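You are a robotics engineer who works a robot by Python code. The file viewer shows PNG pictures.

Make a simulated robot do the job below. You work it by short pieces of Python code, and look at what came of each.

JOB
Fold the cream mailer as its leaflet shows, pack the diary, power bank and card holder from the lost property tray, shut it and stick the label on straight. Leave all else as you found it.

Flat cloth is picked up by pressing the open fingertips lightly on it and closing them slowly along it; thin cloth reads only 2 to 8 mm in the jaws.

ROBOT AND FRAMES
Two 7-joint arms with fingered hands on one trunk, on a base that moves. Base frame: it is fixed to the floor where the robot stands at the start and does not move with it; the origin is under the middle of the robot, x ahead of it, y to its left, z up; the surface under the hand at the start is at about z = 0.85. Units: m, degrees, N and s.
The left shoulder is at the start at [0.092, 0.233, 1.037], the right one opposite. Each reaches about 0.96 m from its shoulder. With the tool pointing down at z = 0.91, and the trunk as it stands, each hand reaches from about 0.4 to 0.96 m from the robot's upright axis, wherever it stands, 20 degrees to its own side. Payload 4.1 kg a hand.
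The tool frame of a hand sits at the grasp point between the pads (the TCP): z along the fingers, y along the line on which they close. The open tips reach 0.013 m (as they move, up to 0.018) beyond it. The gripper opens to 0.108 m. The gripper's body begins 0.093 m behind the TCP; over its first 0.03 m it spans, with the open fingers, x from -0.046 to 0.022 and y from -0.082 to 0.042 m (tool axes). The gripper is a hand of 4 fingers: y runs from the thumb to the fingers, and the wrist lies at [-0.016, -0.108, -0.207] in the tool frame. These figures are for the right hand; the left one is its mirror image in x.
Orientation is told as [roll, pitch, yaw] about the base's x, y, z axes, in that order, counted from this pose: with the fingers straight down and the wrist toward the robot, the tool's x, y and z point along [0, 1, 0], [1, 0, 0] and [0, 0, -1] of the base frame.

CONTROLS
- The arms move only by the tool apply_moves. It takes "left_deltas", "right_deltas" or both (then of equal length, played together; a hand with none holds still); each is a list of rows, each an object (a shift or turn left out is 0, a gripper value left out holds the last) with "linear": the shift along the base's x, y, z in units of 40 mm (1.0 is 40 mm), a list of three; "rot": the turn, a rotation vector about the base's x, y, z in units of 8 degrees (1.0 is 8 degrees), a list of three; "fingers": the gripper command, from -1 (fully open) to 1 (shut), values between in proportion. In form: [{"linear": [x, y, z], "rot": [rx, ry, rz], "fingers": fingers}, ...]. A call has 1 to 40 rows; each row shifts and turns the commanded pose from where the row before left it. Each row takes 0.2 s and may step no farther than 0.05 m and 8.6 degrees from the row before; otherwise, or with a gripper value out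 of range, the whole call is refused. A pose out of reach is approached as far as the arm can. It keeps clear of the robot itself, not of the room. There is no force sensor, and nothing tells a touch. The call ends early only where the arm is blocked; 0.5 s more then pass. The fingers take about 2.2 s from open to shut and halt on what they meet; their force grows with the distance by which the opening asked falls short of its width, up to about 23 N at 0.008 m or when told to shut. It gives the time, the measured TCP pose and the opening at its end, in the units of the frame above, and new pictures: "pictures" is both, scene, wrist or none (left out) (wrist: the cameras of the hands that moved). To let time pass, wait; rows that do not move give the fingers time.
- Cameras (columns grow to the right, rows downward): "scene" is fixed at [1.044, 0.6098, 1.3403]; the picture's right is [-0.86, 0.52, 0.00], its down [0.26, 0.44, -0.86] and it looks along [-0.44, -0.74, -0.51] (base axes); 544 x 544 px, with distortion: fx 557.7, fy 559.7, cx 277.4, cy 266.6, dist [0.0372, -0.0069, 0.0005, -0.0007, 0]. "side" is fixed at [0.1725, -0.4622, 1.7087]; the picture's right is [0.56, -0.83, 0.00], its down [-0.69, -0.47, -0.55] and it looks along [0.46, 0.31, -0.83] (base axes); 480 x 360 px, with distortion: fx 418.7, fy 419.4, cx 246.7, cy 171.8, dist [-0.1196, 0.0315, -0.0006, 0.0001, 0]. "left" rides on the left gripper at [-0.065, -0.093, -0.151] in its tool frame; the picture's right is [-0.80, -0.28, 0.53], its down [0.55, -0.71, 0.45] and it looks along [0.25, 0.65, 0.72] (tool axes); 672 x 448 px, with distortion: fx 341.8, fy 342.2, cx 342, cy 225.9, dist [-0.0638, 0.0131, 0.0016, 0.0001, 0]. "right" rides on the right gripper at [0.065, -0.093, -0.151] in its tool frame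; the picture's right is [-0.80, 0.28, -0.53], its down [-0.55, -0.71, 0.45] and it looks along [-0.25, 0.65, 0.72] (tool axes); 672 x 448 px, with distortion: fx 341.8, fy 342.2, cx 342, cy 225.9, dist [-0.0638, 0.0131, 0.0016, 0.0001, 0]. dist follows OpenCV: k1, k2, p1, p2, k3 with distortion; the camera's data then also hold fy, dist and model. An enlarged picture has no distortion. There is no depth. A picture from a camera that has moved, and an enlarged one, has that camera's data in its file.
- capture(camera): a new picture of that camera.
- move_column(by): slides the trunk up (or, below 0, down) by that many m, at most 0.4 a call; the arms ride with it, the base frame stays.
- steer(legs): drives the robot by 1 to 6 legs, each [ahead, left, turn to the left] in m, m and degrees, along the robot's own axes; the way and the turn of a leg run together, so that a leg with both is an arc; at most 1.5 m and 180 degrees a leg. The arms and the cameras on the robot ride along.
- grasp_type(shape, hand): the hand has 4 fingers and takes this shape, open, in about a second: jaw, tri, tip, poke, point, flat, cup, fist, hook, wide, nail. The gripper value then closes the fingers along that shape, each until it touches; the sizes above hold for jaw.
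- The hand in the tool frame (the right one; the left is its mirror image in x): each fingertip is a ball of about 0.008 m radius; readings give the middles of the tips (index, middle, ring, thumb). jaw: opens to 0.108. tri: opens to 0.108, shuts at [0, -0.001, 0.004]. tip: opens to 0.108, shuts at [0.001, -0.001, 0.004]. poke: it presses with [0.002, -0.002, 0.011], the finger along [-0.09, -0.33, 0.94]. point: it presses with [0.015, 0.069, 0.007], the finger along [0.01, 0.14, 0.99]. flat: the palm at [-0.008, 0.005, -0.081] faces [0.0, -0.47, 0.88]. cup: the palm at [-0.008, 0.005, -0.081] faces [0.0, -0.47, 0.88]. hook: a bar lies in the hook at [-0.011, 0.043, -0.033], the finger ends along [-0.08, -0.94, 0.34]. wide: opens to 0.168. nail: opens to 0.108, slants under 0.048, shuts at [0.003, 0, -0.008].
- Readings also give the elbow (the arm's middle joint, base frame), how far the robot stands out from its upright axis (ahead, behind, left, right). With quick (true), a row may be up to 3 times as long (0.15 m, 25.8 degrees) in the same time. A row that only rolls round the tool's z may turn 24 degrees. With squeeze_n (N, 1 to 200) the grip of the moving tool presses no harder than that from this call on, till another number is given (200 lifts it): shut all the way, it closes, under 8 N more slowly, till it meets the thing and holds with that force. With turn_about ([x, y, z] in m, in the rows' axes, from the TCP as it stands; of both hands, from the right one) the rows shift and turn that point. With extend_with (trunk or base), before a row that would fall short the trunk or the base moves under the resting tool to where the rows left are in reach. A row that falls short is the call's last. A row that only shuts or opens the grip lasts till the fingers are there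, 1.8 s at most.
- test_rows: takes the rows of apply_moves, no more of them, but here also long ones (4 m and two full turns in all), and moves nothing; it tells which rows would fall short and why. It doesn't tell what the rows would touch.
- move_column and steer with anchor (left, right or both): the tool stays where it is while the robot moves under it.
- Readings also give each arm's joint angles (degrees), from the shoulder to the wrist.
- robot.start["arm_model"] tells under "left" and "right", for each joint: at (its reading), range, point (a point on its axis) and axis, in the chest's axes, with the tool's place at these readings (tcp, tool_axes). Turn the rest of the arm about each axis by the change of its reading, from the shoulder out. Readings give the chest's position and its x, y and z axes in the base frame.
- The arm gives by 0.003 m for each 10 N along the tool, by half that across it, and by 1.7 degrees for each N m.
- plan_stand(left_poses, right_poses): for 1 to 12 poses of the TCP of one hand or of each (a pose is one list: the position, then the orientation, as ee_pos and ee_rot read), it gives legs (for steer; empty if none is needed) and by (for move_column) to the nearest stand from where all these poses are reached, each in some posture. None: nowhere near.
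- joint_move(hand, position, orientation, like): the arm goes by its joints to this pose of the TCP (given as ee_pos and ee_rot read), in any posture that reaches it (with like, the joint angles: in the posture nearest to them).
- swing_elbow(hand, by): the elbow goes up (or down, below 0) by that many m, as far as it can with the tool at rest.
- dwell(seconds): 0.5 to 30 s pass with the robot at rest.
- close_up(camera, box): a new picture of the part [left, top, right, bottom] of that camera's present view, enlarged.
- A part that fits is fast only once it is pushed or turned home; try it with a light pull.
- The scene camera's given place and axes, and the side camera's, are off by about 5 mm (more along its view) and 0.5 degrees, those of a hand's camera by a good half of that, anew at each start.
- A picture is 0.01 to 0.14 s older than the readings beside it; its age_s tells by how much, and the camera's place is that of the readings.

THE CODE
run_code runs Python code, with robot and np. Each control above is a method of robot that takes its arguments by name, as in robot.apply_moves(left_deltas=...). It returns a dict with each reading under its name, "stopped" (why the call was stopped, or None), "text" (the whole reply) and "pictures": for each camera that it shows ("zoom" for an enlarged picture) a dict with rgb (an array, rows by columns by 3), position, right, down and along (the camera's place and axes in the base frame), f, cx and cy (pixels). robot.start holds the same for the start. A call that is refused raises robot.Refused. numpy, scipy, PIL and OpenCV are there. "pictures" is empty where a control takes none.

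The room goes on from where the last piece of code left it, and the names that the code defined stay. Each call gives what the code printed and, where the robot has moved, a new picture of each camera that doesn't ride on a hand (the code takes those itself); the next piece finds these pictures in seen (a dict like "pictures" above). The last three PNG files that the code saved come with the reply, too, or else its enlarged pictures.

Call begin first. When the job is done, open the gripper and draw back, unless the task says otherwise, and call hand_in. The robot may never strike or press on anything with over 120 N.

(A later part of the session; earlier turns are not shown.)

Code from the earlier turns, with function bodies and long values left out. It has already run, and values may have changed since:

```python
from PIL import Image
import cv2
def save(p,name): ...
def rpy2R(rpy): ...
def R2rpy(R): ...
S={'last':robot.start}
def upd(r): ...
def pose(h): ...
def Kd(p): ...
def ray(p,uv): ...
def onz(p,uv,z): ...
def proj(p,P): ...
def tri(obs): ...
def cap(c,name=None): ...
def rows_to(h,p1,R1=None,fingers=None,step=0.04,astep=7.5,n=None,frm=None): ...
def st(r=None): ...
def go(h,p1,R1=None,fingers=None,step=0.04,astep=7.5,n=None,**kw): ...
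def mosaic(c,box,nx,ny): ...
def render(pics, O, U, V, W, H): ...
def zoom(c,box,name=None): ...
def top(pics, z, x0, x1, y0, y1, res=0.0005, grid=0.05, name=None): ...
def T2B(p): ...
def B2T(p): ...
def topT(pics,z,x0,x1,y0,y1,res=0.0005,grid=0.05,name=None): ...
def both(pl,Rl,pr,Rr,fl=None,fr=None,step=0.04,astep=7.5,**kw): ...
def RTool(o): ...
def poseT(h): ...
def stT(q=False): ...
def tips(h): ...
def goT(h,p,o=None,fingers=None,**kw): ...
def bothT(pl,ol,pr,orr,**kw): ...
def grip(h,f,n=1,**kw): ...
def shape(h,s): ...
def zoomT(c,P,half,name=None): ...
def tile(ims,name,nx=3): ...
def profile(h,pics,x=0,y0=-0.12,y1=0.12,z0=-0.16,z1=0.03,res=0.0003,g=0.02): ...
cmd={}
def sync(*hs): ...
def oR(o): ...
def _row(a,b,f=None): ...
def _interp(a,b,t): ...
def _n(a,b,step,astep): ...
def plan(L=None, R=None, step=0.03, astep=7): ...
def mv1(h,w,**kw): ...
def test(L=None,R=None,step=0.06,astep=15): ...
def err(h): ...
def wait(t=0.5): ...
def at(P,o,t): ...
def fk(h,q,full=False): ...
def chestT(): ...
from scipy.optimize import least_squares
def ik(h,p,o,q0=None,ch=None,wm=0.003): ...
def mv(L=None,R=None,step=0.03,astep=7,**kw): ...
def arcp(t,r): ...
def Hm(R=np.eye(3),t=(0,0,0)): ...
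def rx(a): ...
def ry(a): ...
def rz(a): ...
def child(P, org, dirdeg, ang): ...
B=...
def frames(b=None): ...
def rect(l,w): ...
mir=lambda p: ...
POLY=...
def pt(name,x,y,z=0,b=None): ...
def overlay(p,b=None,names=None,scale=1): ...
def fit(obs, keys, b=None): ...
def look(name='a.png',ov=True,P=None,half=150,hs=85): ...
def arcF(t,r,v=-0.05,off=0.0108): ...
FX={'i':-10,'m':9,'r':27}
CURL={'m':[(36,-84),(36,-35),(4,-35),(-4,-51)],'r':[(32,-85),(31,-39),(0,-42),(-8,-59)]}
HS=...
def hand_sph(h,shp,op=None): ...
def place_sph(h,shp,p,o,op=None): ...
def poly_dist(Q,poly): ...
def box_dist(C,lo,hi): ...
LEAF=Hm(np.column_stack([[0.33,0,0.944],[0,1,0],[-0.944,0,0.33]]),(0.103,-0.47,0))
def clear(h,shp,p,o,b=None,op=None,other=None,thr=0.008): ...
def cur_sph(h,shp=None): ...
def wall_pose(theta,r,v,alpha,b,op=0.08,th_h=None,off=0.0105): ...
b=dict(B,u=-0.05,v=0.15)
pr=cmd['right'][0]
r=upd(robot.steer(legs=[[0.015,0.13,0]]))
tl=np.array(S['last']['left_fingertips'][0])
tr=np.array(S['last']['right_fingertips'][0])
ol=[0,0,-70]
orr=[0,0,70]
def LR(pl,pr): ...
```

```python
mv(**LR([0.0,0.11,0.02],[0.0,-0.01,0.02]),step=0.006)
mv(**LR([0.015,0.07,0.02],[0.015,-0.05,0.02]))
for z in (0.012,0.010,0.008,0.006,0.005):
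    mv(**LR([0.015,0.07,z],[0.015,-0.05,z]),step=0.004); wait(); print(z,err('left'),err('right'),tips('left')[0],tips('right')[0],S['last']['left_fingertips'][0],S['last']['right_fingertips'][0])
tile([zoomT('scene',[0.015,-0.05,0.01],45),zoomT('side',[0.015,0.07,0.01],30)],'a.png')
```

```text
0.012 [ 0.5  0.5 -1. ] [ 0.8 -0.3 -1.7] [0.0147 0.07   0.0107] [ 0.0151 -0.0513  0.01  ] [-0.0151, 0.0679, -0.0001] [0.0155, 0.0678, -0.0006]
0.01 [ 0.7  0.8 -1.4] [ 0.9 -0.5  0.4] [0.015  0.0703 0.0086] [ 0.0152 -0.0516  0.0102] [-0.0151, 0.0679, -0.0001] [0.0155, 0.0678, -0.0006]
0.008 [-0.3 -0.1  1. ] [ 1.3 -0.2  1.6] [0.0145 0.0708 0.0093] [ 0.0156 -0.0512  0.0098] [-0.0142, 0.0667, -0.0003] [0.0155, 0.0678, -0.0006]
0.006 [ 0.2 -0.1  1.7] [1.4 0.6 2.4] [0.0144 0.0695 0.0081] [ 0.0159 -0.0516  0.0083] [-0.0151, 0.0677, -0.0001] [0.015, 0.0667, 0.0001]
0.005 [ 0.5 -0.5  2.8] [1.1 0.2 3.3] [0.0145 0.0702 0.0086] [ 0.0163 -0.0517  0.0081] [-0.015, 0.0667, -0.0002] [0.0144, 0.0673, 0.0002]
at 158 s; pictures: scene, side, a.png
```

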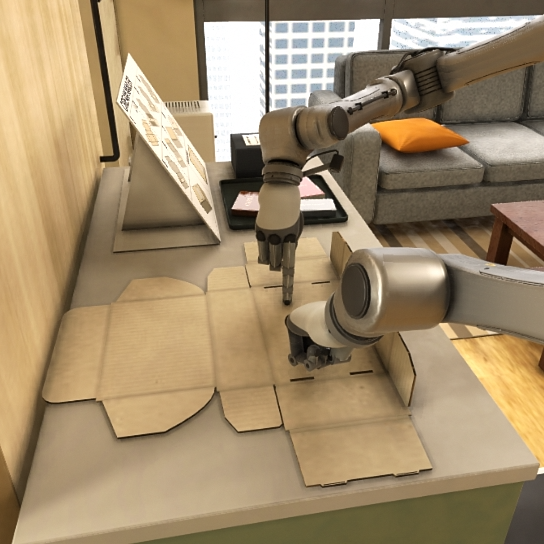

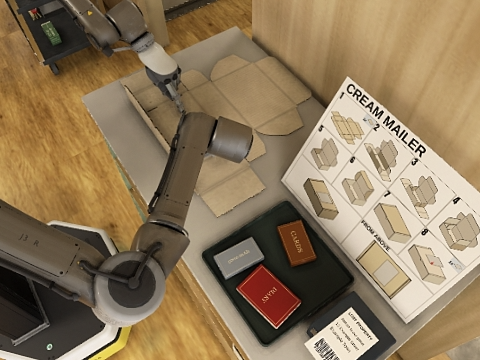

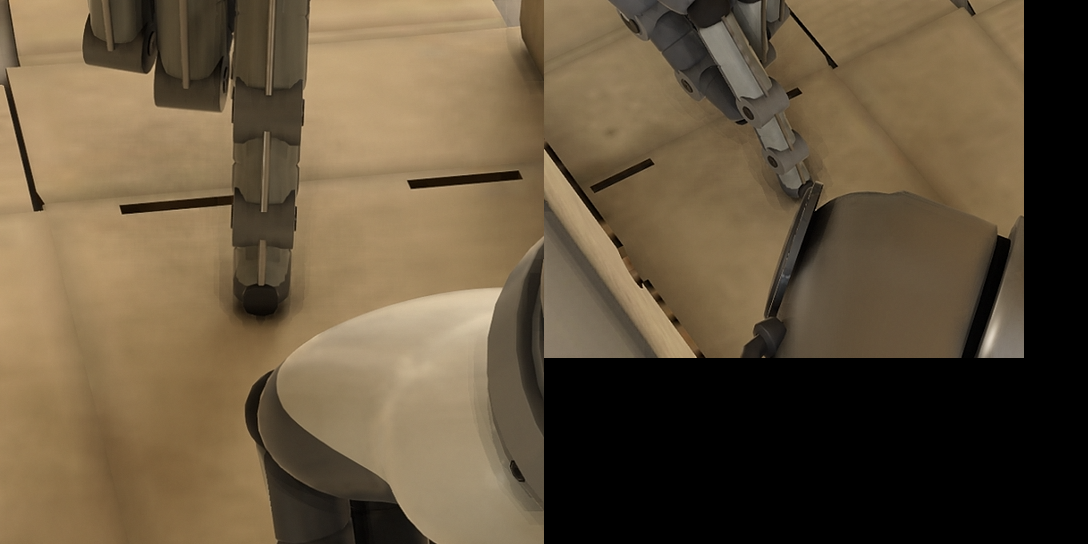

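```python
mv(**LR([-0.01,0.13,0.0055],[-0.01,0.01,0.0055]),step=0.006); wait(); print(err('left'),err('right'),tips('left')[0],tips('right')[0])
B['u']=-0.03;B['v']=0.072
look(half=200,hs=100)
```

```text
[-0.2 -3.9  3. ] [ 1.4 -1.   2.8] [-0.0115  0.1269  0.0096] [-0.0088  0.008   0.0085]
at 162 s; pictures: scene, side, a.png
```

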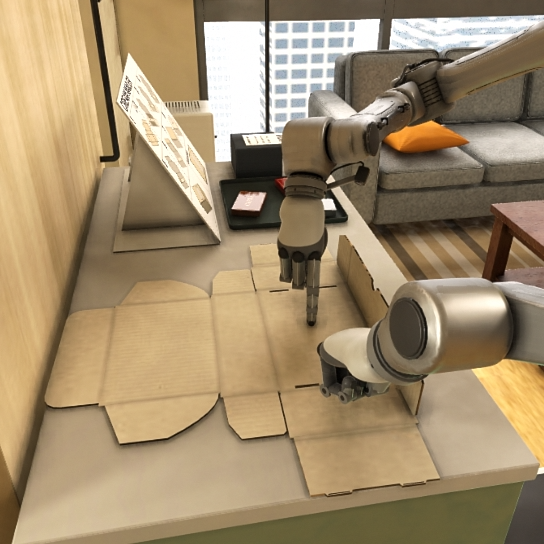

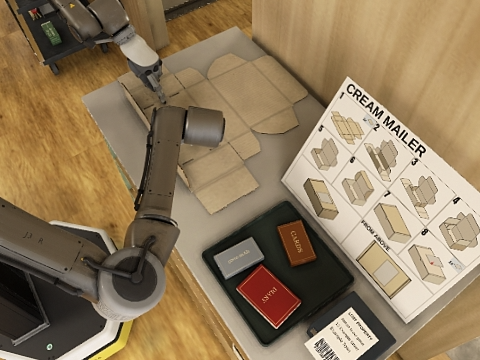

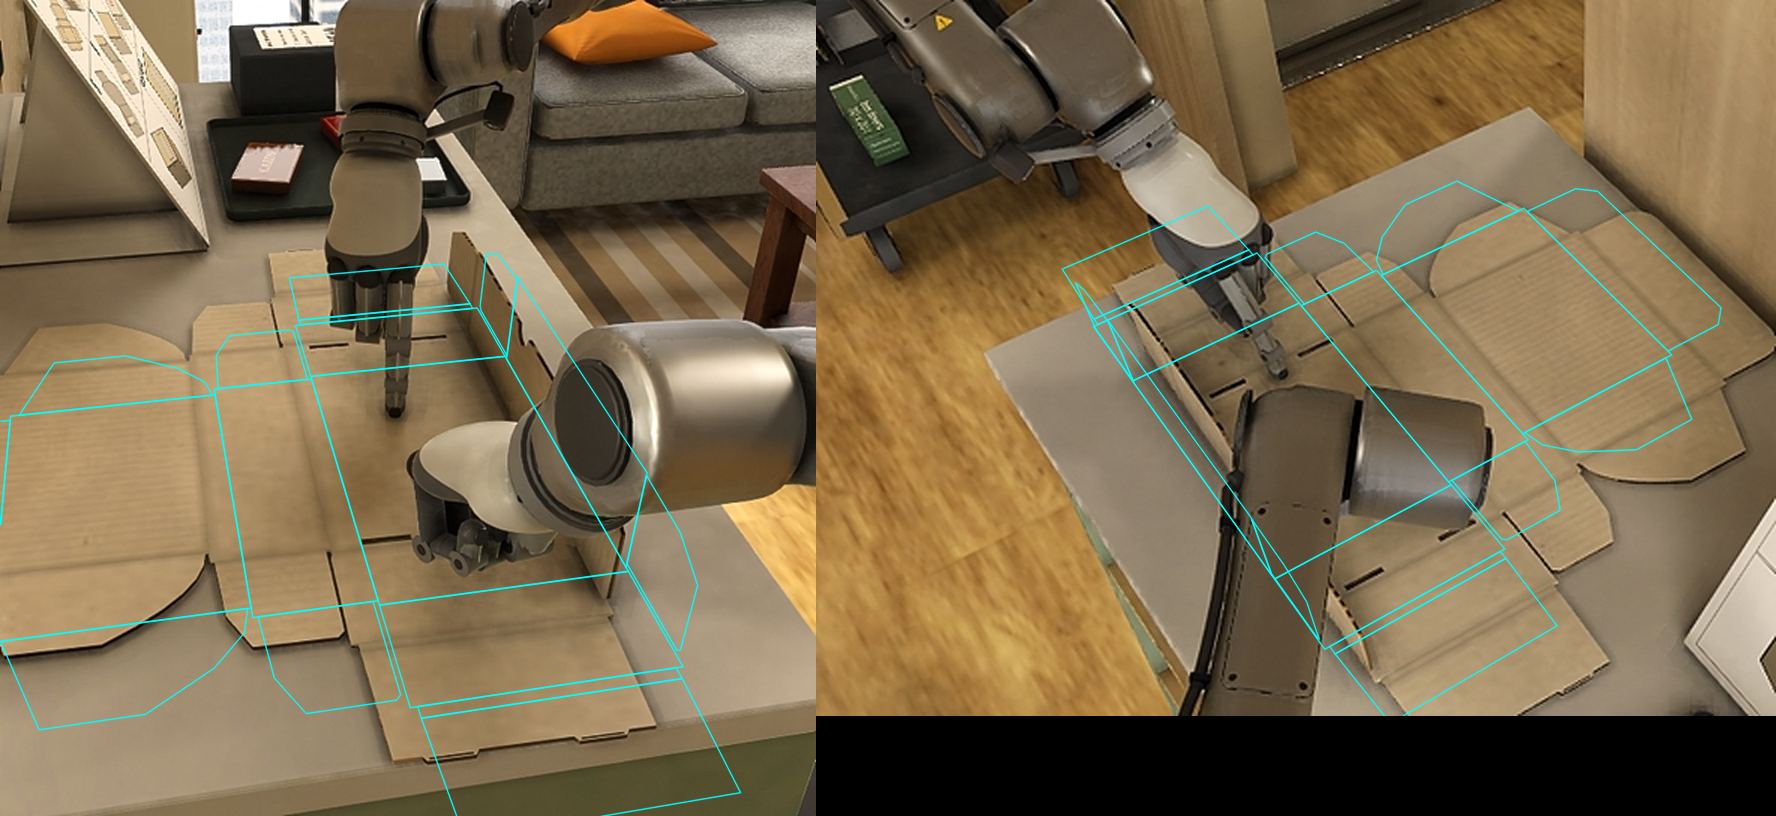

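```python
mv(**LR([-0.01,0.13,0.02],[-0.01,0.01,0.02]),step=0.006)
B['u']=-0.011;B['v']=0.024;B['z']=0.002
ol=[0,-17,-70];orr=[0,-17,70]
print(clear('left','point',at([0.01,0.09,0.009],ol,tl),ol),clear('right','point',at([0.01,-0.03,0.009],orr,tr),orr))
mv(**LR([0.01,0.09,0.02],[0.01,-0.03,0.02]))
mv(**LR([0.01,0.09,0.0055],[0.01,-0.03,0.0055]),step=0.004); wait(); print(err('left'),err('right'),tips('left')[0],tips('right')[0])
mv(**LR([-0.01,0.14,0.0055],[-0.01,0.02,0.0055]),step=0.006); wait(); print(err('left'),err('right'),tips('left')[0],tips('right')[0])
B['u']=-0.031;B['v']=0.074
look(half=200,hs=100)
```

```text
{'base:iT': -2, 'table:iT': 1, 'base:i2': 2, 'table:i2': 5} {'base:iT': -3, 'table:iT': 0, 'base:i2': 1, 'table:i2': 4}
[0.5 0.4 1.6] [0.5 0.  2.5] [0.0112 0.0886 0.0087] [ 0.0107 -0.0312  0.0088]
[ 1.8 -0.8  1.6] [ 2.1 -0.5  2.1] [-0.0087  0.1399  0.0069] [-0.0078  0.0167  0.007 ]
at 169 s; pictures: scene, side, a.png
```

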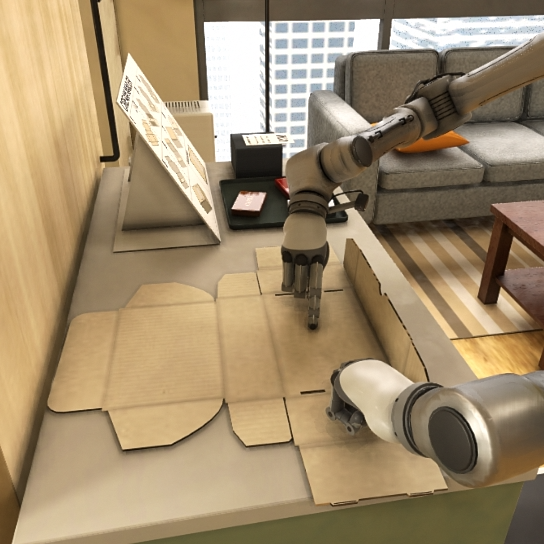

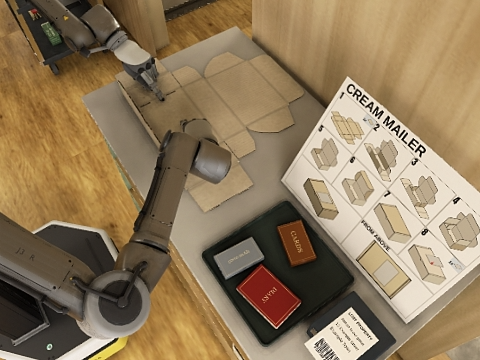

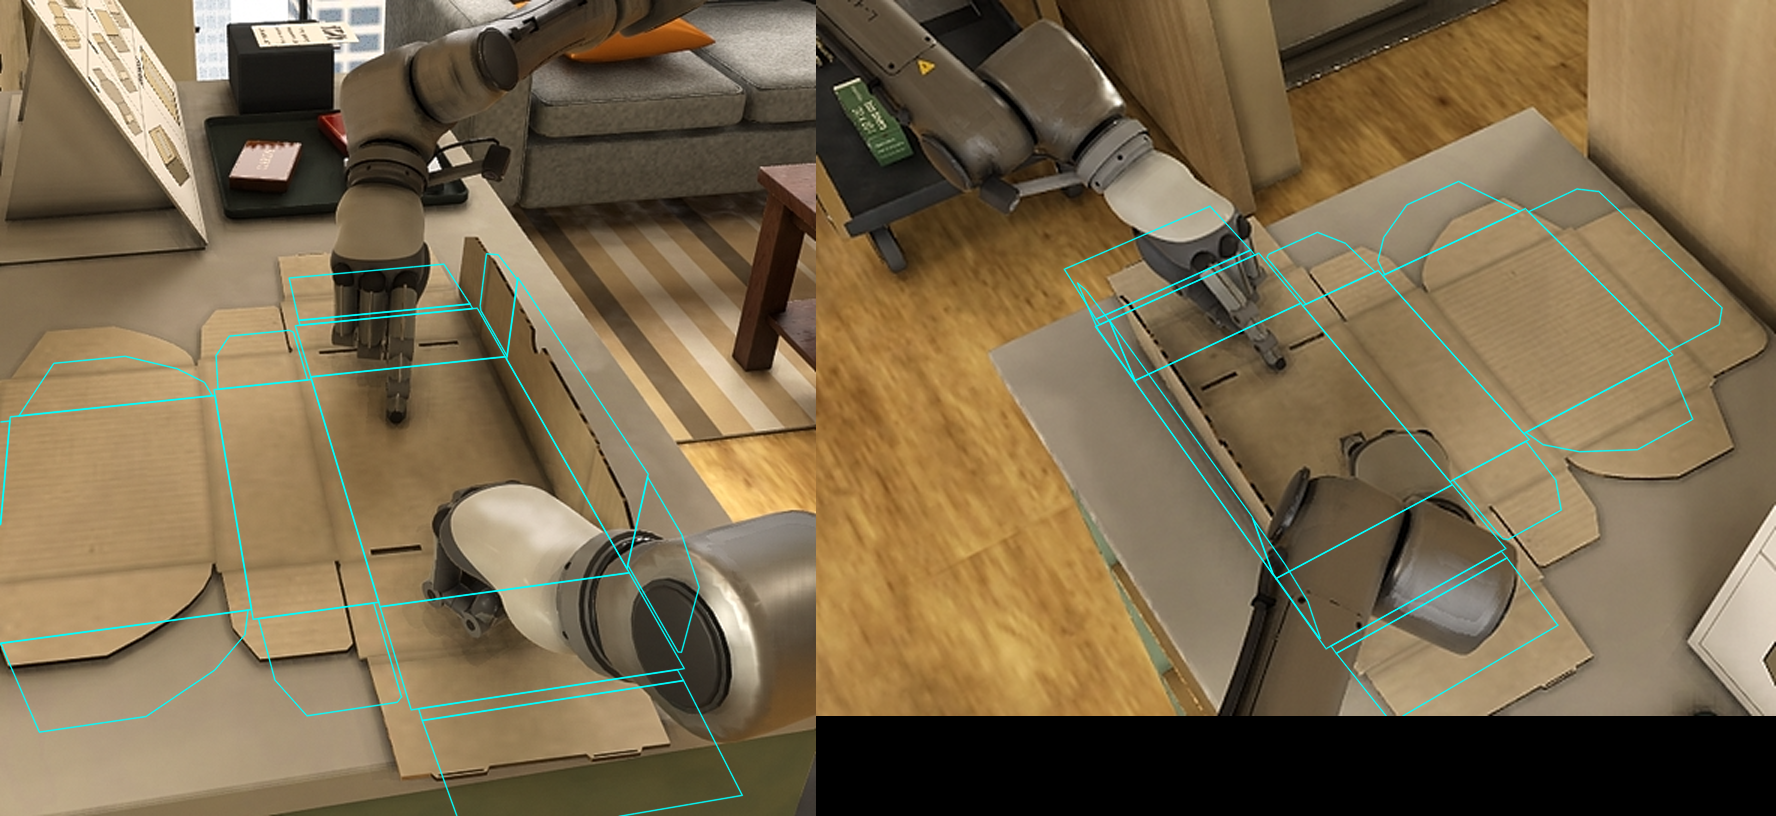

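```python
mv(**LR([-0.01,0.14,0.03],[-0.01,0.02,0.03]),step=0.008)
mv(L=[([-0.02,0.25,0.13],None),([-0.08,0.33,0.18],[0,0,-40])],R=[([-0.02,-0.08,0.13],None),([-0.12,-0.12,0.16],[0,0,20])])
SL=[(0.0405,0.111),(-0.0395,0.111),(0.0405,-0.111),(-0.0395,-0.111)]
def slots(p,name=None):
    res=0.0004;x0,x1,y0,y1=B['u']-0.12,B['u']+0.12,B['v']-0.18,B['v']+0.18
    im=topT([p],B['z'],x0,x1,y0,y1,res,grid=0);g=im.astype(float).mean(2)
    m=((g<0.55*cv2.medianBlur(g.astype(np.uint8),41))&(g>0)).astype(np.uint8)
    n,l,stt,c=cv2.connectedComponentsWithStats(m);out=[]
    for i in range(1,n):
        ys,xs=np.nonzero(l==i)
        if len(xs)<200: continue
        (cx,cy),(w,h),a=cv2.minAreaRect(np.column_stack([xs,ys]).astype(np.float32));L,Wd=max(w,h)*res,min(w,h)*res
        if 0.028<L<0.036 and Wd<0.007: out.append((x1-cy*res,y1-cx*res))
    if name: Image.fromarray(im).save(name)
    return np.array(out)
def fitslots(cams=('scene','side'),setB=True):
    rs=[]
    for c in cams:
        p=zoomT(c,[B['u'],B['v'],0],{'scene':130,'side':70}[c]) if c in('scene','side') else cap(c)
        o=slots(p)
        if len(o)<2: print(c,'few',o);continue
        Q=np.array([pt('base',*s)[:2] for s in SL]);idx=[np.linalg.norm(Q-x,axis=1).argmin() for x in o]
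        f=lambda x:(np.array([SL[i] for i in idx])@rz(x[2])[:2,:2].T+x[:2]-o).ravel()
        s=least_squares(f,[B['u'],B['v'],B['yaw']]);print(c,idx,s.x.round(4),'res',np.abs(s.fun).max().round(4));rs.append(s.x)
    if rs and setB: B['u'],B['v'],B['yaw']=[float(x) for x in np.mean(rs,0)]
B['u']=-0.017;B['v']=0.036
fitslots(); look(half=200,hs=100)
```

```text
NOTE ['right hand out of reach, approached as far as the arm can: row 13 (row 13: joint 4 at its end (1 is at the shoulder); short by 0.013 m and 6.0 degrees)']
STOP None [] [array([-2.1,  0.8, -2. ]), array([10.1,  4.4, -3.9])]
Traceback (most recent call last):
  File "code29", line 3, in <module>
    mv(L=[([-0.02,0.25,0.13],None),([-0.08,0.33,0.18],[0,0,-40])],R=[([-0.02,-0.08,0.13],None),([-0.12,-0.12,0.16],[0,0,20])])
    ~~^^^^^^^^^^^^^^^^^^^^^^^^^^^^^^^^^^^^^^^^^^^^^^^^^^^^^^^^^^^^^^^^^^^^^^^^^^^^^^^^^^^^^^^^^^^^^^^^^^^^^^^^^^^^^^^^^^^^^^^^
  File "code15", line 12, in mv
    print('STOP',r['stopped'],bad,[err(h) for h in rows]); sync(*rows); raise RuntimeError('move ended early')
                                                                        ^^^^^^^^^^^^^^^^^^^^^^^^^^^^^^^^^^^^^^
RuntimeError: move ended early
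at 173 s; pictures: scene, side
```

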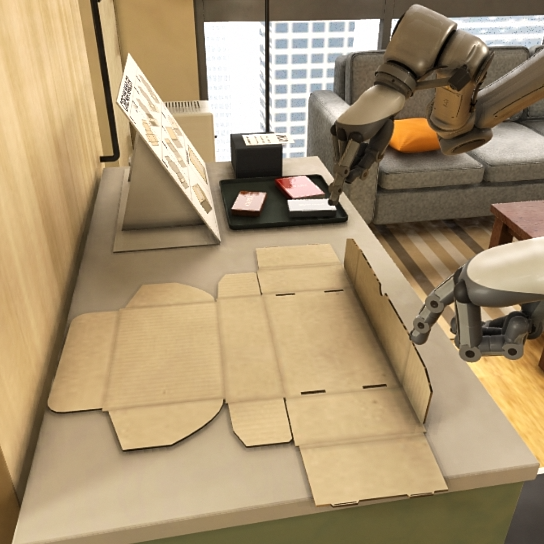

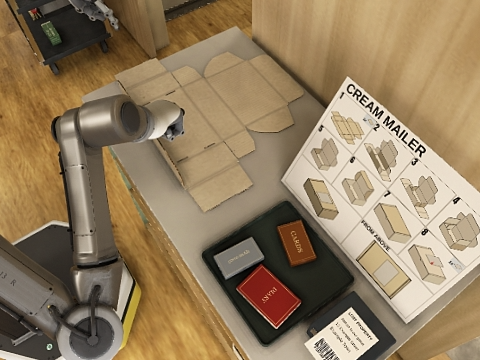

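```python
SL=[(0.0405,0.111),(-0.0395,0.111),(0.0405,-0.111),(-0.0395,-0.111)]
def slots(p,name=None):
    res=0.0004;x0,x1,y0,y1=B['u']-0.12,B['u']+0.12,B['v']-0.18,B['v']+0.18
    im=topT([p],B['z'],x0,x1,y0,y1,res,grid=0);g=im.astype(float).mean(2)
    m=((g<0.55*cv2.medianBlur(g.astype(np.uint8),41))&(g>0)).astype(np.uint8)
    n,l,stt,c=cv2.connectedComponentsWithStats(m);out=[]
    for i in range(1,n):
        ys,xs=np.nonzero(l==i)
        if len(xs)<200: continue
        (cx,cy),(w,h),a=cv2.minAreaRect(np.column_stack([xs,ys]).astype(np.float32));L,Wd=max(w,h)*res,min(w,h)*res
        if 0.028<L<0.036 and Wd<0.007: out.append((x1-cy*res,y1-cx*res))
    if name: Image.fromarray(im).save(name)
    return np.array(out)
def fitslots(cams=('scene','side'),setB=True):
    rs=[]
    for c in cams:
        p=zoomT(c,[B['u'],B['v'],0],{'scene':130,'side':70}[c]) if c in('scene','side') else cap(c)
        o=slots(p)
        if len(o)<2: print(c,'few',o);continue
        Q=np.array([pt('base',*s)[:2] for s in SL]);idx=[int(np.linalg.norm(Q-x,axis=1).argmin()) for x in o]
        f=lambda x:(np.array([SL[i] for i in idx])@rz(x[2])[:2,:2].T+x[:2]-o).ravel()
        s=least_squares(f,[B['u'],B['v'],B['yaw']]);print(c,idx,s.x.round(4),'res',np.abs(s.fun).max().round(4));rs.append(s.x)
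    if rs and setB: B['u'],B['v'],B['yaw']=[float(x) for x in np.mean(rs,0)]
B['u']=-0.017;B['v']=0.036
fitslots(); look(half=200,hs=100); stT(1)
upd(robot.move_column(by=0.06)); wait(); sync()
shape('right','jaw'); grip('right',0.0)
test(R=[([-0.093,0.0,0.13],[0,0,0]),([-0.093,0.0,0.04],[0,0,0]),([-0.136,0.115,0.04],None)])
```

```text
scene [0, 2, 1, 3] [-0.0191  0.0396 -2.0221] res 0.0007
side [0, 2, 0, 3] [-0.0191  0.0282 -2.1947] res 0.037
left [-0.0821  0.3308  0.178 ] [  0.   -0.1 -40.1] w 0.1037 point ('q', [69.2, 82.1, -83.3, 139.8, 50.5, -44.1, 50.2], 'el', array([-0.33,  0.7 ,  0.46]))
right [-0.1099 -0.1156  0.1561] [ 0.8 -1.9 25.3] w 0.1037 point ('q', [16.4, 47.3, -16.4, 144.3, 44.0, -91.0, 31.6], 'el', array([-0.41, -0.38,  0.16]))
8 rows: every row is in reach
right fingertips at the last pose, as now bent (base frame): [[0.61, 0.205, 0.885], [0.603, 0.188, 0.885], [0.598, 0.172, 0.889], [0.541, 0.219, 0.886]]
at 178 s; pictures: scene, side, a.png
```

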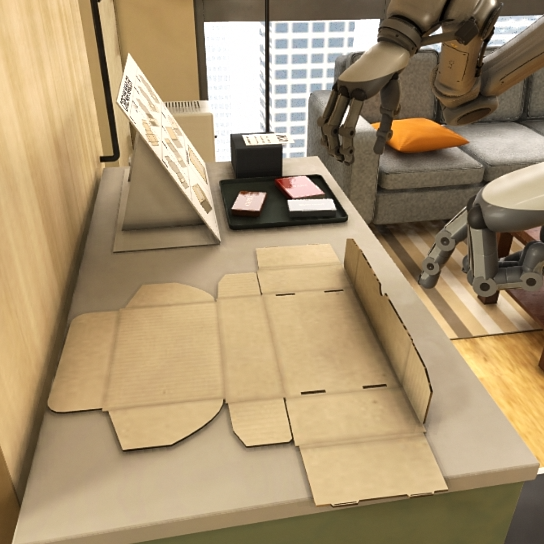

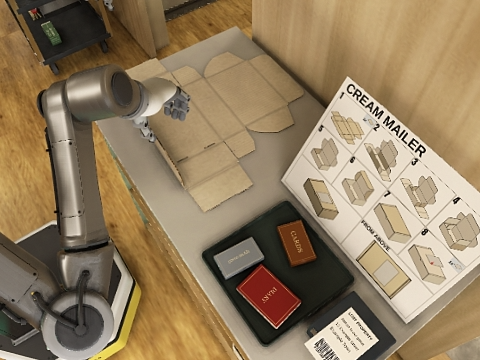

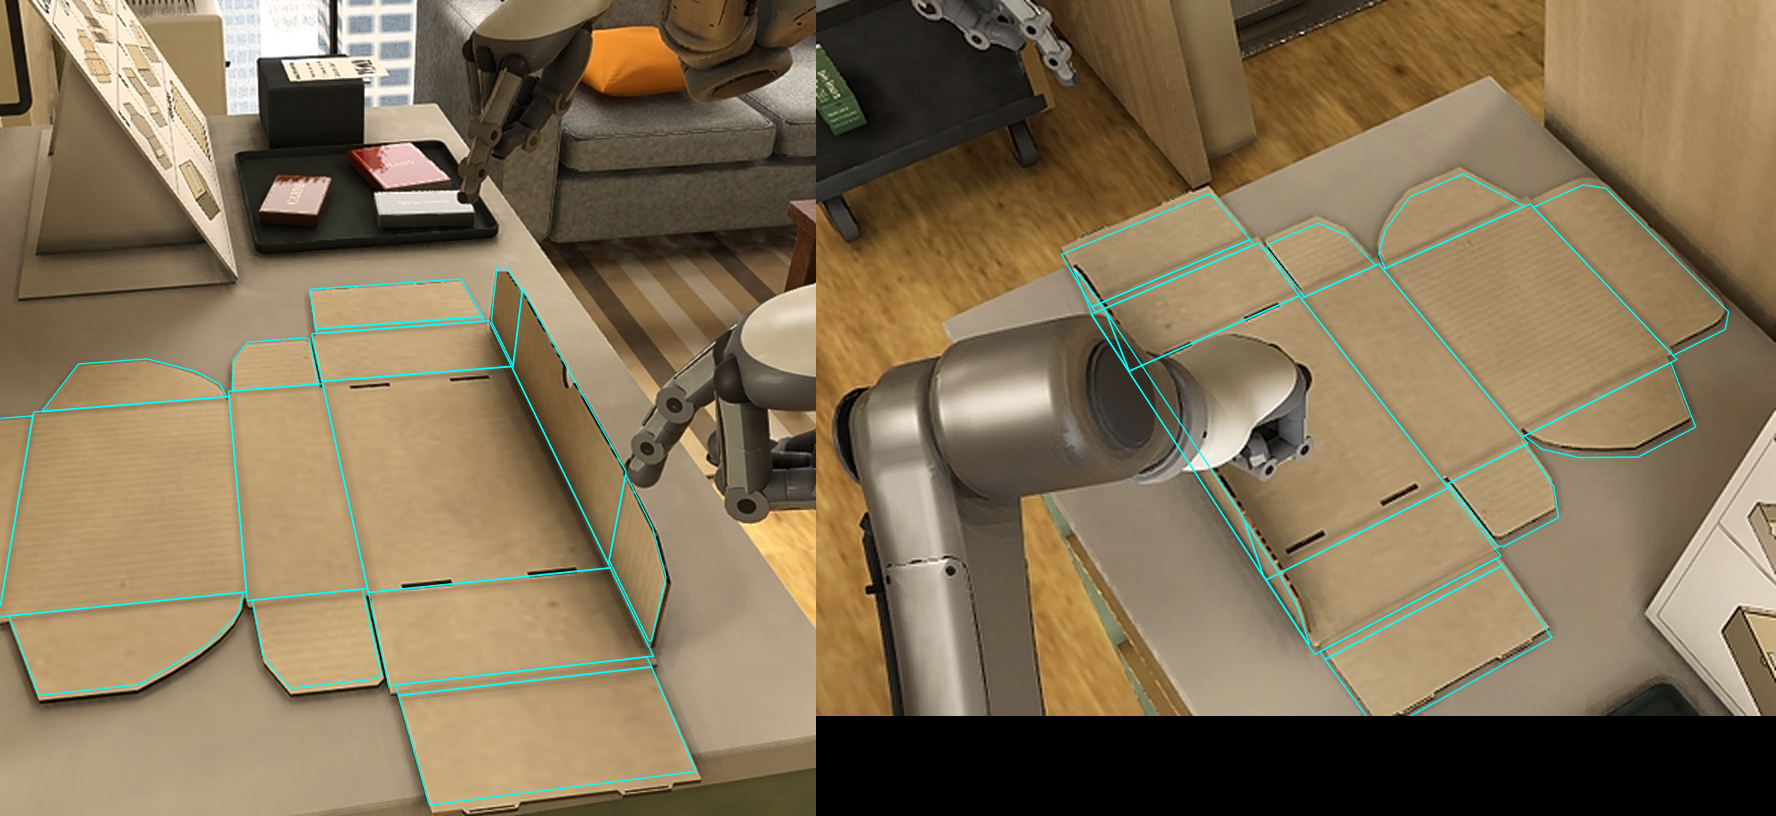

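```python
def fitslots(cams=('scene','side'),setB=True):
    rs=[]
    for c in cams:
        p=zoomT(c,[B['u'],B['v'],0],{'scene':130,'side':70}[c]) if c in('scene','side') else cap(c)
        Q=np.array([pt('base',*s)[:2] for s in SL]);o=np.array([x for x in slots(p) if np.linalg.norm(Q-x,axis=1).min()<0.025])
        if len(o)<2: print(c,'few',o);continue
        idx=[int(np.linalg.norm(Q-x,axis=1).argmin()) for x in o]
        f=lambda x:(np.array([SL[i] for i in idx])@rz(x[2])[:2,:2].T+x[:2]-o).ravel()
        s=least_squares(f,[B['u'],B['v'],B['yaw']]);rr=np.abs(s.fun).max();print(c,idx,s.x.round(4),'res',rr.round(4))
        if rr<0.003: rs.append(s.x)
    if rs and setB: B['u'],B['v'],B['yaw']=[float(x) for x in np.mean(rs,0)]
B.update(u=-0.019,v=0.039,yaw=-2.0)
mv(R=[([-0.05,-0.2,0.2],[0,0,20])])
shape('left','jaw'); grip('left',0.2)
g=pt('F',0.04,-0.04); print(g)
g=g+[-0.001,0,0]
mv(L=[(g+[0,0,0.10],[0,0,-2])]); mv(L=[(g,None)],step=0.015)
grip('left',1,2,squeeze_n=15); print(S['last']['left_width'],tips('left'))
look(half=200,hs=100)
```

```text
[-0.095   0.0817  0.042 ]
0.0012 [[-0.0908  0.0733  0.0404]
 [-0.0897  0.0914  0.0394]
 [-0.0905  0.1083  0.0424]
 [-0.1041  0.0807  0.0408]]
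at 189 s; pictures: scene, side, a.png
```

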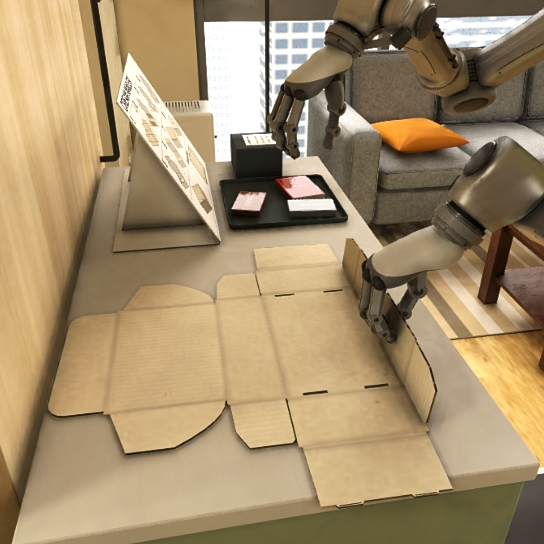

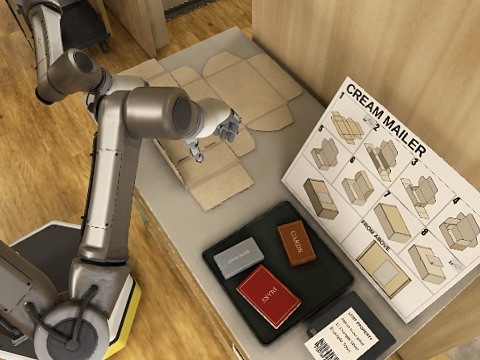

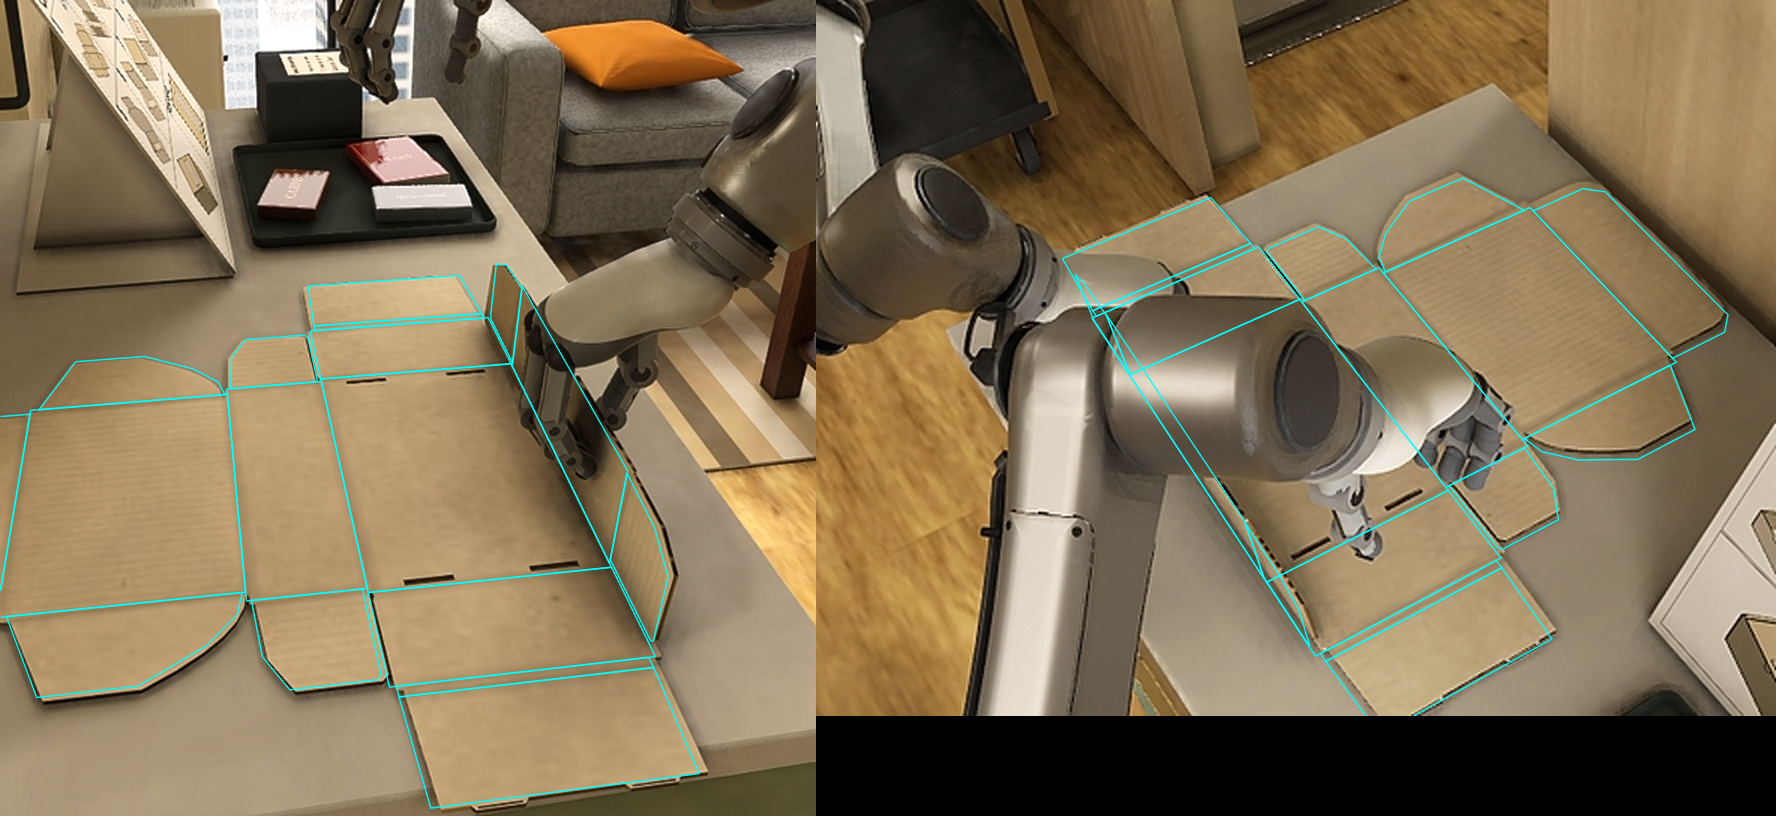

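```python
mv(L=[(g+[-0.035,0.11,0.001],[0,0,1])],step=0.006); wait()
B.update(u=-0.054,v=0.15,yaw=0)
fitslots(); look(half=200,hs=100); stT(1)
```

```text
scene [2, 0, 3, 1] [-0.0537  0.1581  3.5359] res 0.0005
side few [[-0.0176  0.2732]]
left [-0.1324  0.1937  0.0451] [0.2 0.1 0.6] w 0.0009 jaw ('q', [53.2, 40.2, -97.0, 128.5, 10.4, -91.0, 110.7], 'el', array([-0.22,  0.54,  0.3 ]))
right [-0.0518 -0.2023  0.1975] [-0.  -0.3 20.2] w 0.0544 jaw ('q', [15.5, 50.6, -10.1, 130.5, 48.2, -84.8, 23.0], 'el', array([-0.42, -0.4 ,  0.24]))
at 194 s; pictures: scene, side, a.png
```

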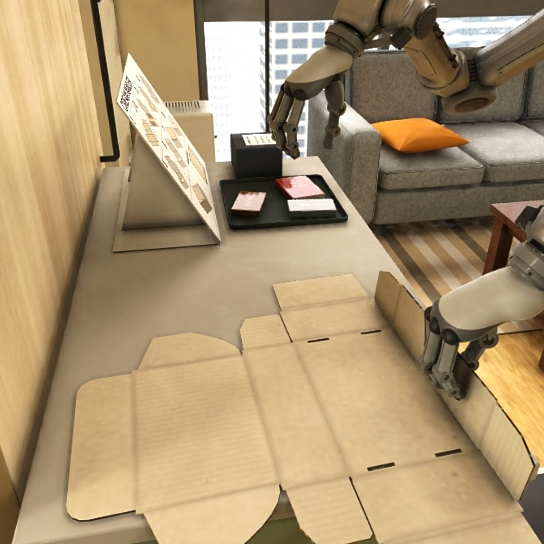

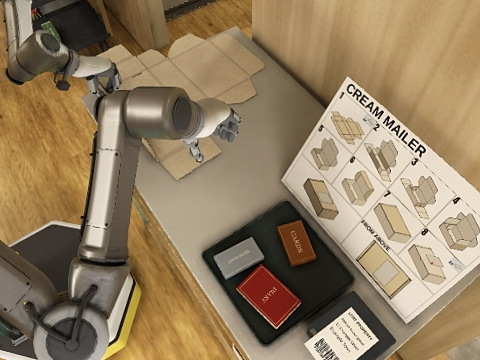

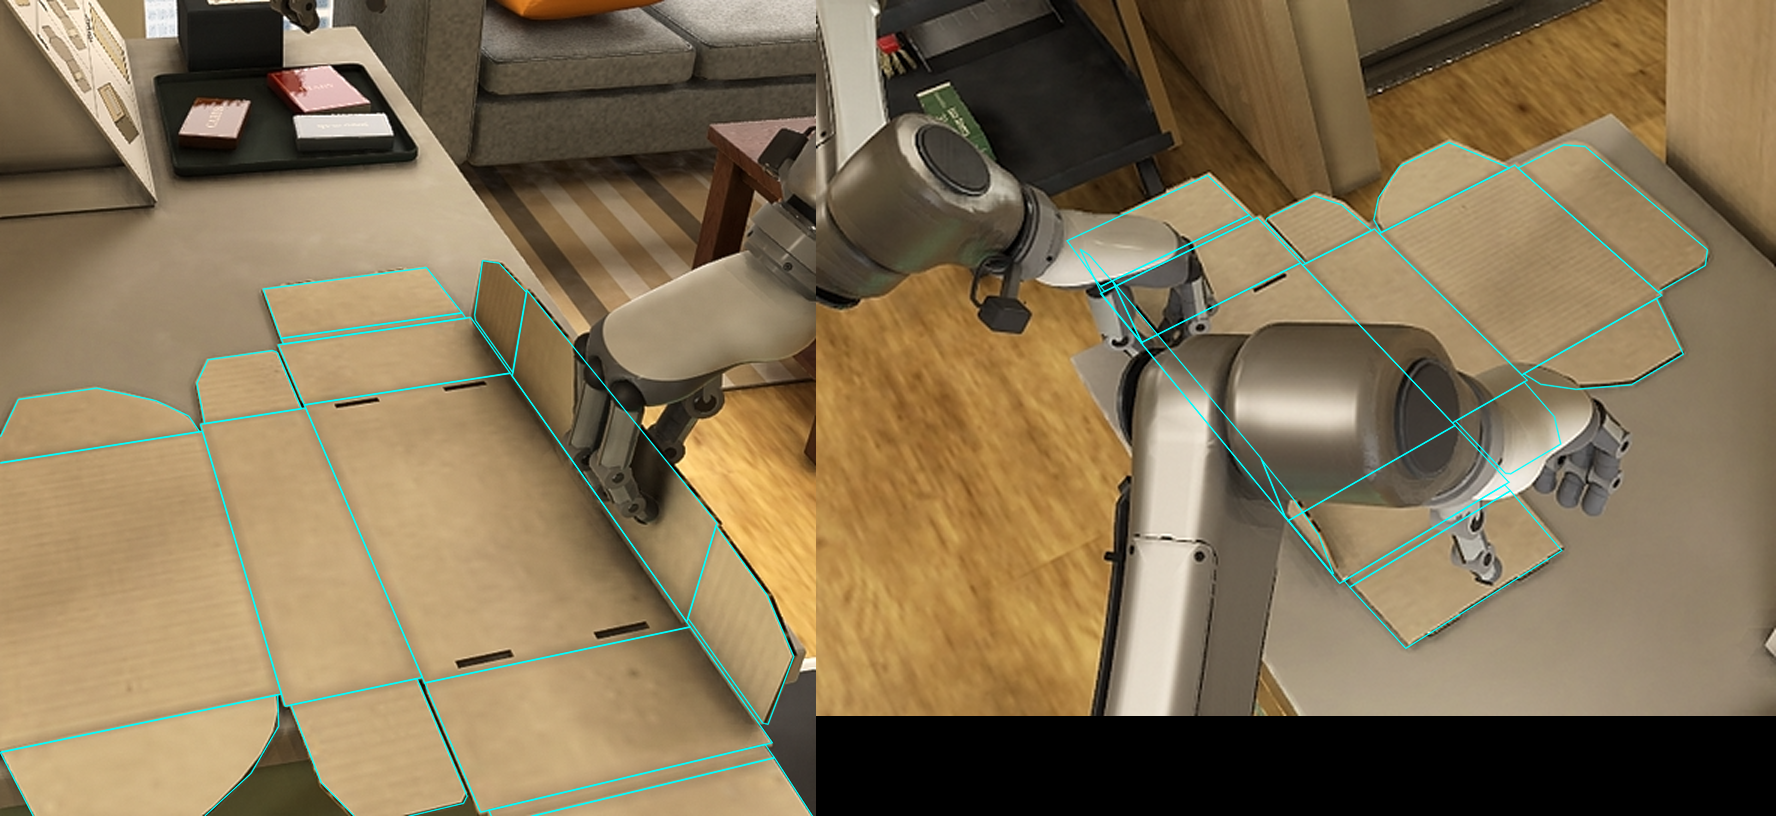

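```python
def Bp(*p): return pt('base',p[0],p[1],p[2])
def Bo(o): return rz(B['yaw'])@oR(o)
grip('left',0.2,1); mv(L=[(cmd['left'][0]+[0,0,0.10],None)],step=0.015)
mv(L=[([-0.05,0.42,0.20],[0,0,-40])]); fitslots()
TM={'right':np.array([-0.0095,0.0616,0.0039]),'left':np.array([0.0103,0.0627,0.0042])}
oh=Bo([0,3,8]); ph=at(Bp(-0.012,-0.01,0.008),oh,TM['right'])
print(clear('right','jaw',ph,oh,dict(B,Bk=130),thr=0.02))
seq=((0,0.155,0.20,0,0,0.022),(0,0.155,0.152,0,0,0.022),(8,0.15,0.15,0,8,0.0105),(15,0.135,0.13,0,15,0.0105),(22,0.11,0.105,0,22,0.0105),(30,0.085,0.098,0,30,0.0105),(45,0.07,0.098,5,45,0.0105),(60,0.062,0.098,10,60,0.0105),(90,0.06,0.098,12,90,0.0105),(110,0.06,0.098,12,90,0.0105),(130,0.06,0.098,12,90,0.0105))
for chp in([-0.598,0.127,0.41],[-0.598,0.127,0.36]):
  ch=(np.array(chp),np.eye(3));q=[60,20,-24,40,90,-72,83];print(chp,ik('right',ph,oh,[25,30,-65,120,0,-90,75],ch))
  for theta,r,v,al,thh,off in seq:
    p,R=wall_pose(theta,r,v,al,B,op=0.07,th_h=thh,off=off);q,e,m=ik('left',p,R,q,ch)
    print(theta,p.round(3),q.round(),round(e,3),int(m),clear('left','jaw',p,R,dict(B,Bk=theta),0.07,other=place_sph('right','jaw',ph,oh),thr=0.001) if chp[2]==0.41 else '')
```

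```text
scene [2, 0, 3, 1] [-0.053   0.159   3.3404] res 0.0013
side [0, 1] [-0.05    0.1598  3.9059] res 0.0004
{'base:iT': -1, 'base:mT': -1, 'tuck:wrist': 2, 'table:iT': 2, 'table:mT': 2, 'base:i2': 3, 'base:m2': 3, 'base:rT': 3, 'tuck:flange': 3, 'lid:palm': 4, 'table:i2': 6, 'table:m2': 6, 'table:rT': 6, 'base:r2': 7, 'lid:m0': 9, 'lid:r0': 9, 'lid:m1': 10, 'table:tT': 10, 'table:r2': 10, 'lid:r1': 13, 'lid:i0': 14, 'table:t2': 16, 'Bk:m1': 18, 'tuck:palm': 19}
[-0.598, 0.127, 0.41] (array([ 57.9679,  31.4343, -90.8267, 124.7314,  20.3674, -88.082 ,  98.635 ]), np.float64(3.351915510663299e-05), np.float64(19.26863968340659))
0 [0.193 0.375 0.023] [ 59.  28. -19.  21.  90. -81.  82.] 0.026 18 {}
0 [0.196 0.327 0.023] [ 60.  24. -20.  21.  90. -79.  83.] 0.02 18 {}
8 [0.185 0.325 0.059] [ 55.  29. -24.  35.  97. -78.  85.] 0.0 33 {'dl:i1': -4, 'dl:i2': -3, 'dl:iT': -1, 'dl:rT': 0, 'dl:mT': 1}
15 [0.164 0.303 0.075] [ 46.  35. -27.  61.  97. -68.  94.] 0.0 46 {'dl:i1': -5, 'dl:i2': -3, 'dl:i0': -2, 'dl:iT': -1, 'dl:rT': 0, 'dl:mT': 1}
22 [0.132 0.276 0.083] [ 38.  37. -28.  78.  92. -60.  99.] 0.0 54 {'dl:i0': -9, 'dl:i1': -5, 'dl:i2': -3, 'lid:i2': -2, 'lid:iT': -1, 'lid:rT': 0, 'dl:rT': 0, 'lid:mT': 1}
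30 [0.099 0.267 0.086] [ 31.  38. -26.  90.  85. -55. 100.] 0.0 53 {'dl:i0': -9, 'dl:i1': -5, 'dl:i2': -3, 'lid:i2': -2, 'lid:iT': -1, 'lid:rT': 0, 'lid:mT': 1}
45 [0.064 0.263 0.093] [ 25.  39. -24. 100.  79. -50.  91.] 0.0 44 {'dl:i0': -9, 'dl:i1': -5, 'lid:i2': -3, 'dl:i2': -3, 'lid:i1': -1, 'lid:iT': -1, 'Bk:rT': 0, 'lid:rT': 0, 'lid:mT': 1}
60 [0.035 0.258 0.095] [ 19.  39. -24. 107.  72. -45.  80.] 0.0 37 {'dl:i0': -9, 'dl:i1': -5, 'lid:i2': -3, 'lid:i1': -3, 'dl:i2': -3, 'lid:iT': -1, 'Bk:rT': 0, 'ebl:r0': 0, 'lid:mT': 1}
90 [-0.014  0.254  0.088] [ 14.  49. -42. 113.  52.  -7.  76.] 0.0 31 {'dl:i0': -9, 'dl:i1': -5, 'lid:i2': -3, 'lid:i1': -3, 'dl:i2': -2, 'lid:iT': -1, 'Bk:rT': 0, 'ebl:r0': 0, 'lid:mT': 1}
110 [-0.035  0.253  0.088] [ 11.  49. -41. 115.  44.  -7.  82.] 0.0 29 {'Bk:rT': 0}
130 [-0.055  0.252  0.081] [  8.  49. -42. 116.  38.  -6.  86.] 0.0 27 {'Bk:rT': 0, 'dl:t0': 0}
[-0.598, 0.127, 0.36] (array([ 68.7985,  33.898 , -93.6273, 130.2963,  28.4053, -87.9694, 105.406 ]), np.float64(5.4011556796728124e-05), np.float64(13.70365873873186))
0 [0.193 0.375 0.023] [ 62.  29. -18.  21.  91. -86.  84.] 0.014 18 
0 [0.196 0.327 0.023] [ 63.  26. -19.  21.  91. -84.  86.] 0.008 19 
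8 [0.185 0.325 0.059] [ 54.  35. -29.  49. 102. -77.  94.] 0.0 38 
15 [0.164 0.303 0.075] [ 47.  39. -29.  68. 100. -68. 100.] 0.0 46 
22 [0.132 0.276 0.083] [ 41.  42. -30.  84.  94. -60. 105.] 0.0 54 
30 [0.099 0.267 0.086] [ 33.  42. -27.  95.  86. -55. 106.] 0.0 48 
45 [0.064 0.263 0.093] [ 27.  42. -24. 105.  79. -52.  97.] 0.0 39 
60 [0.035 0.258 0.095] [ 21.  40. -22. 112.  71. -48.  87.] 0.0 32 
90 [-0.014  0.254  0.088] [ 15.  50. -38. 118.  47. -12.  84.] 0.0 26 
110 [-0.035  0.253  0.088] [ 12.  52. -39. 120.  38. -11.  92.] 0.0 23 
130 [-0.055  0.252  0.081] [  9.  52. -40. 121.  31. -10.  96.] 0.0 22
at 201 s; pictures: scene, side, 307_zoom.png, 308_zoom.png
```

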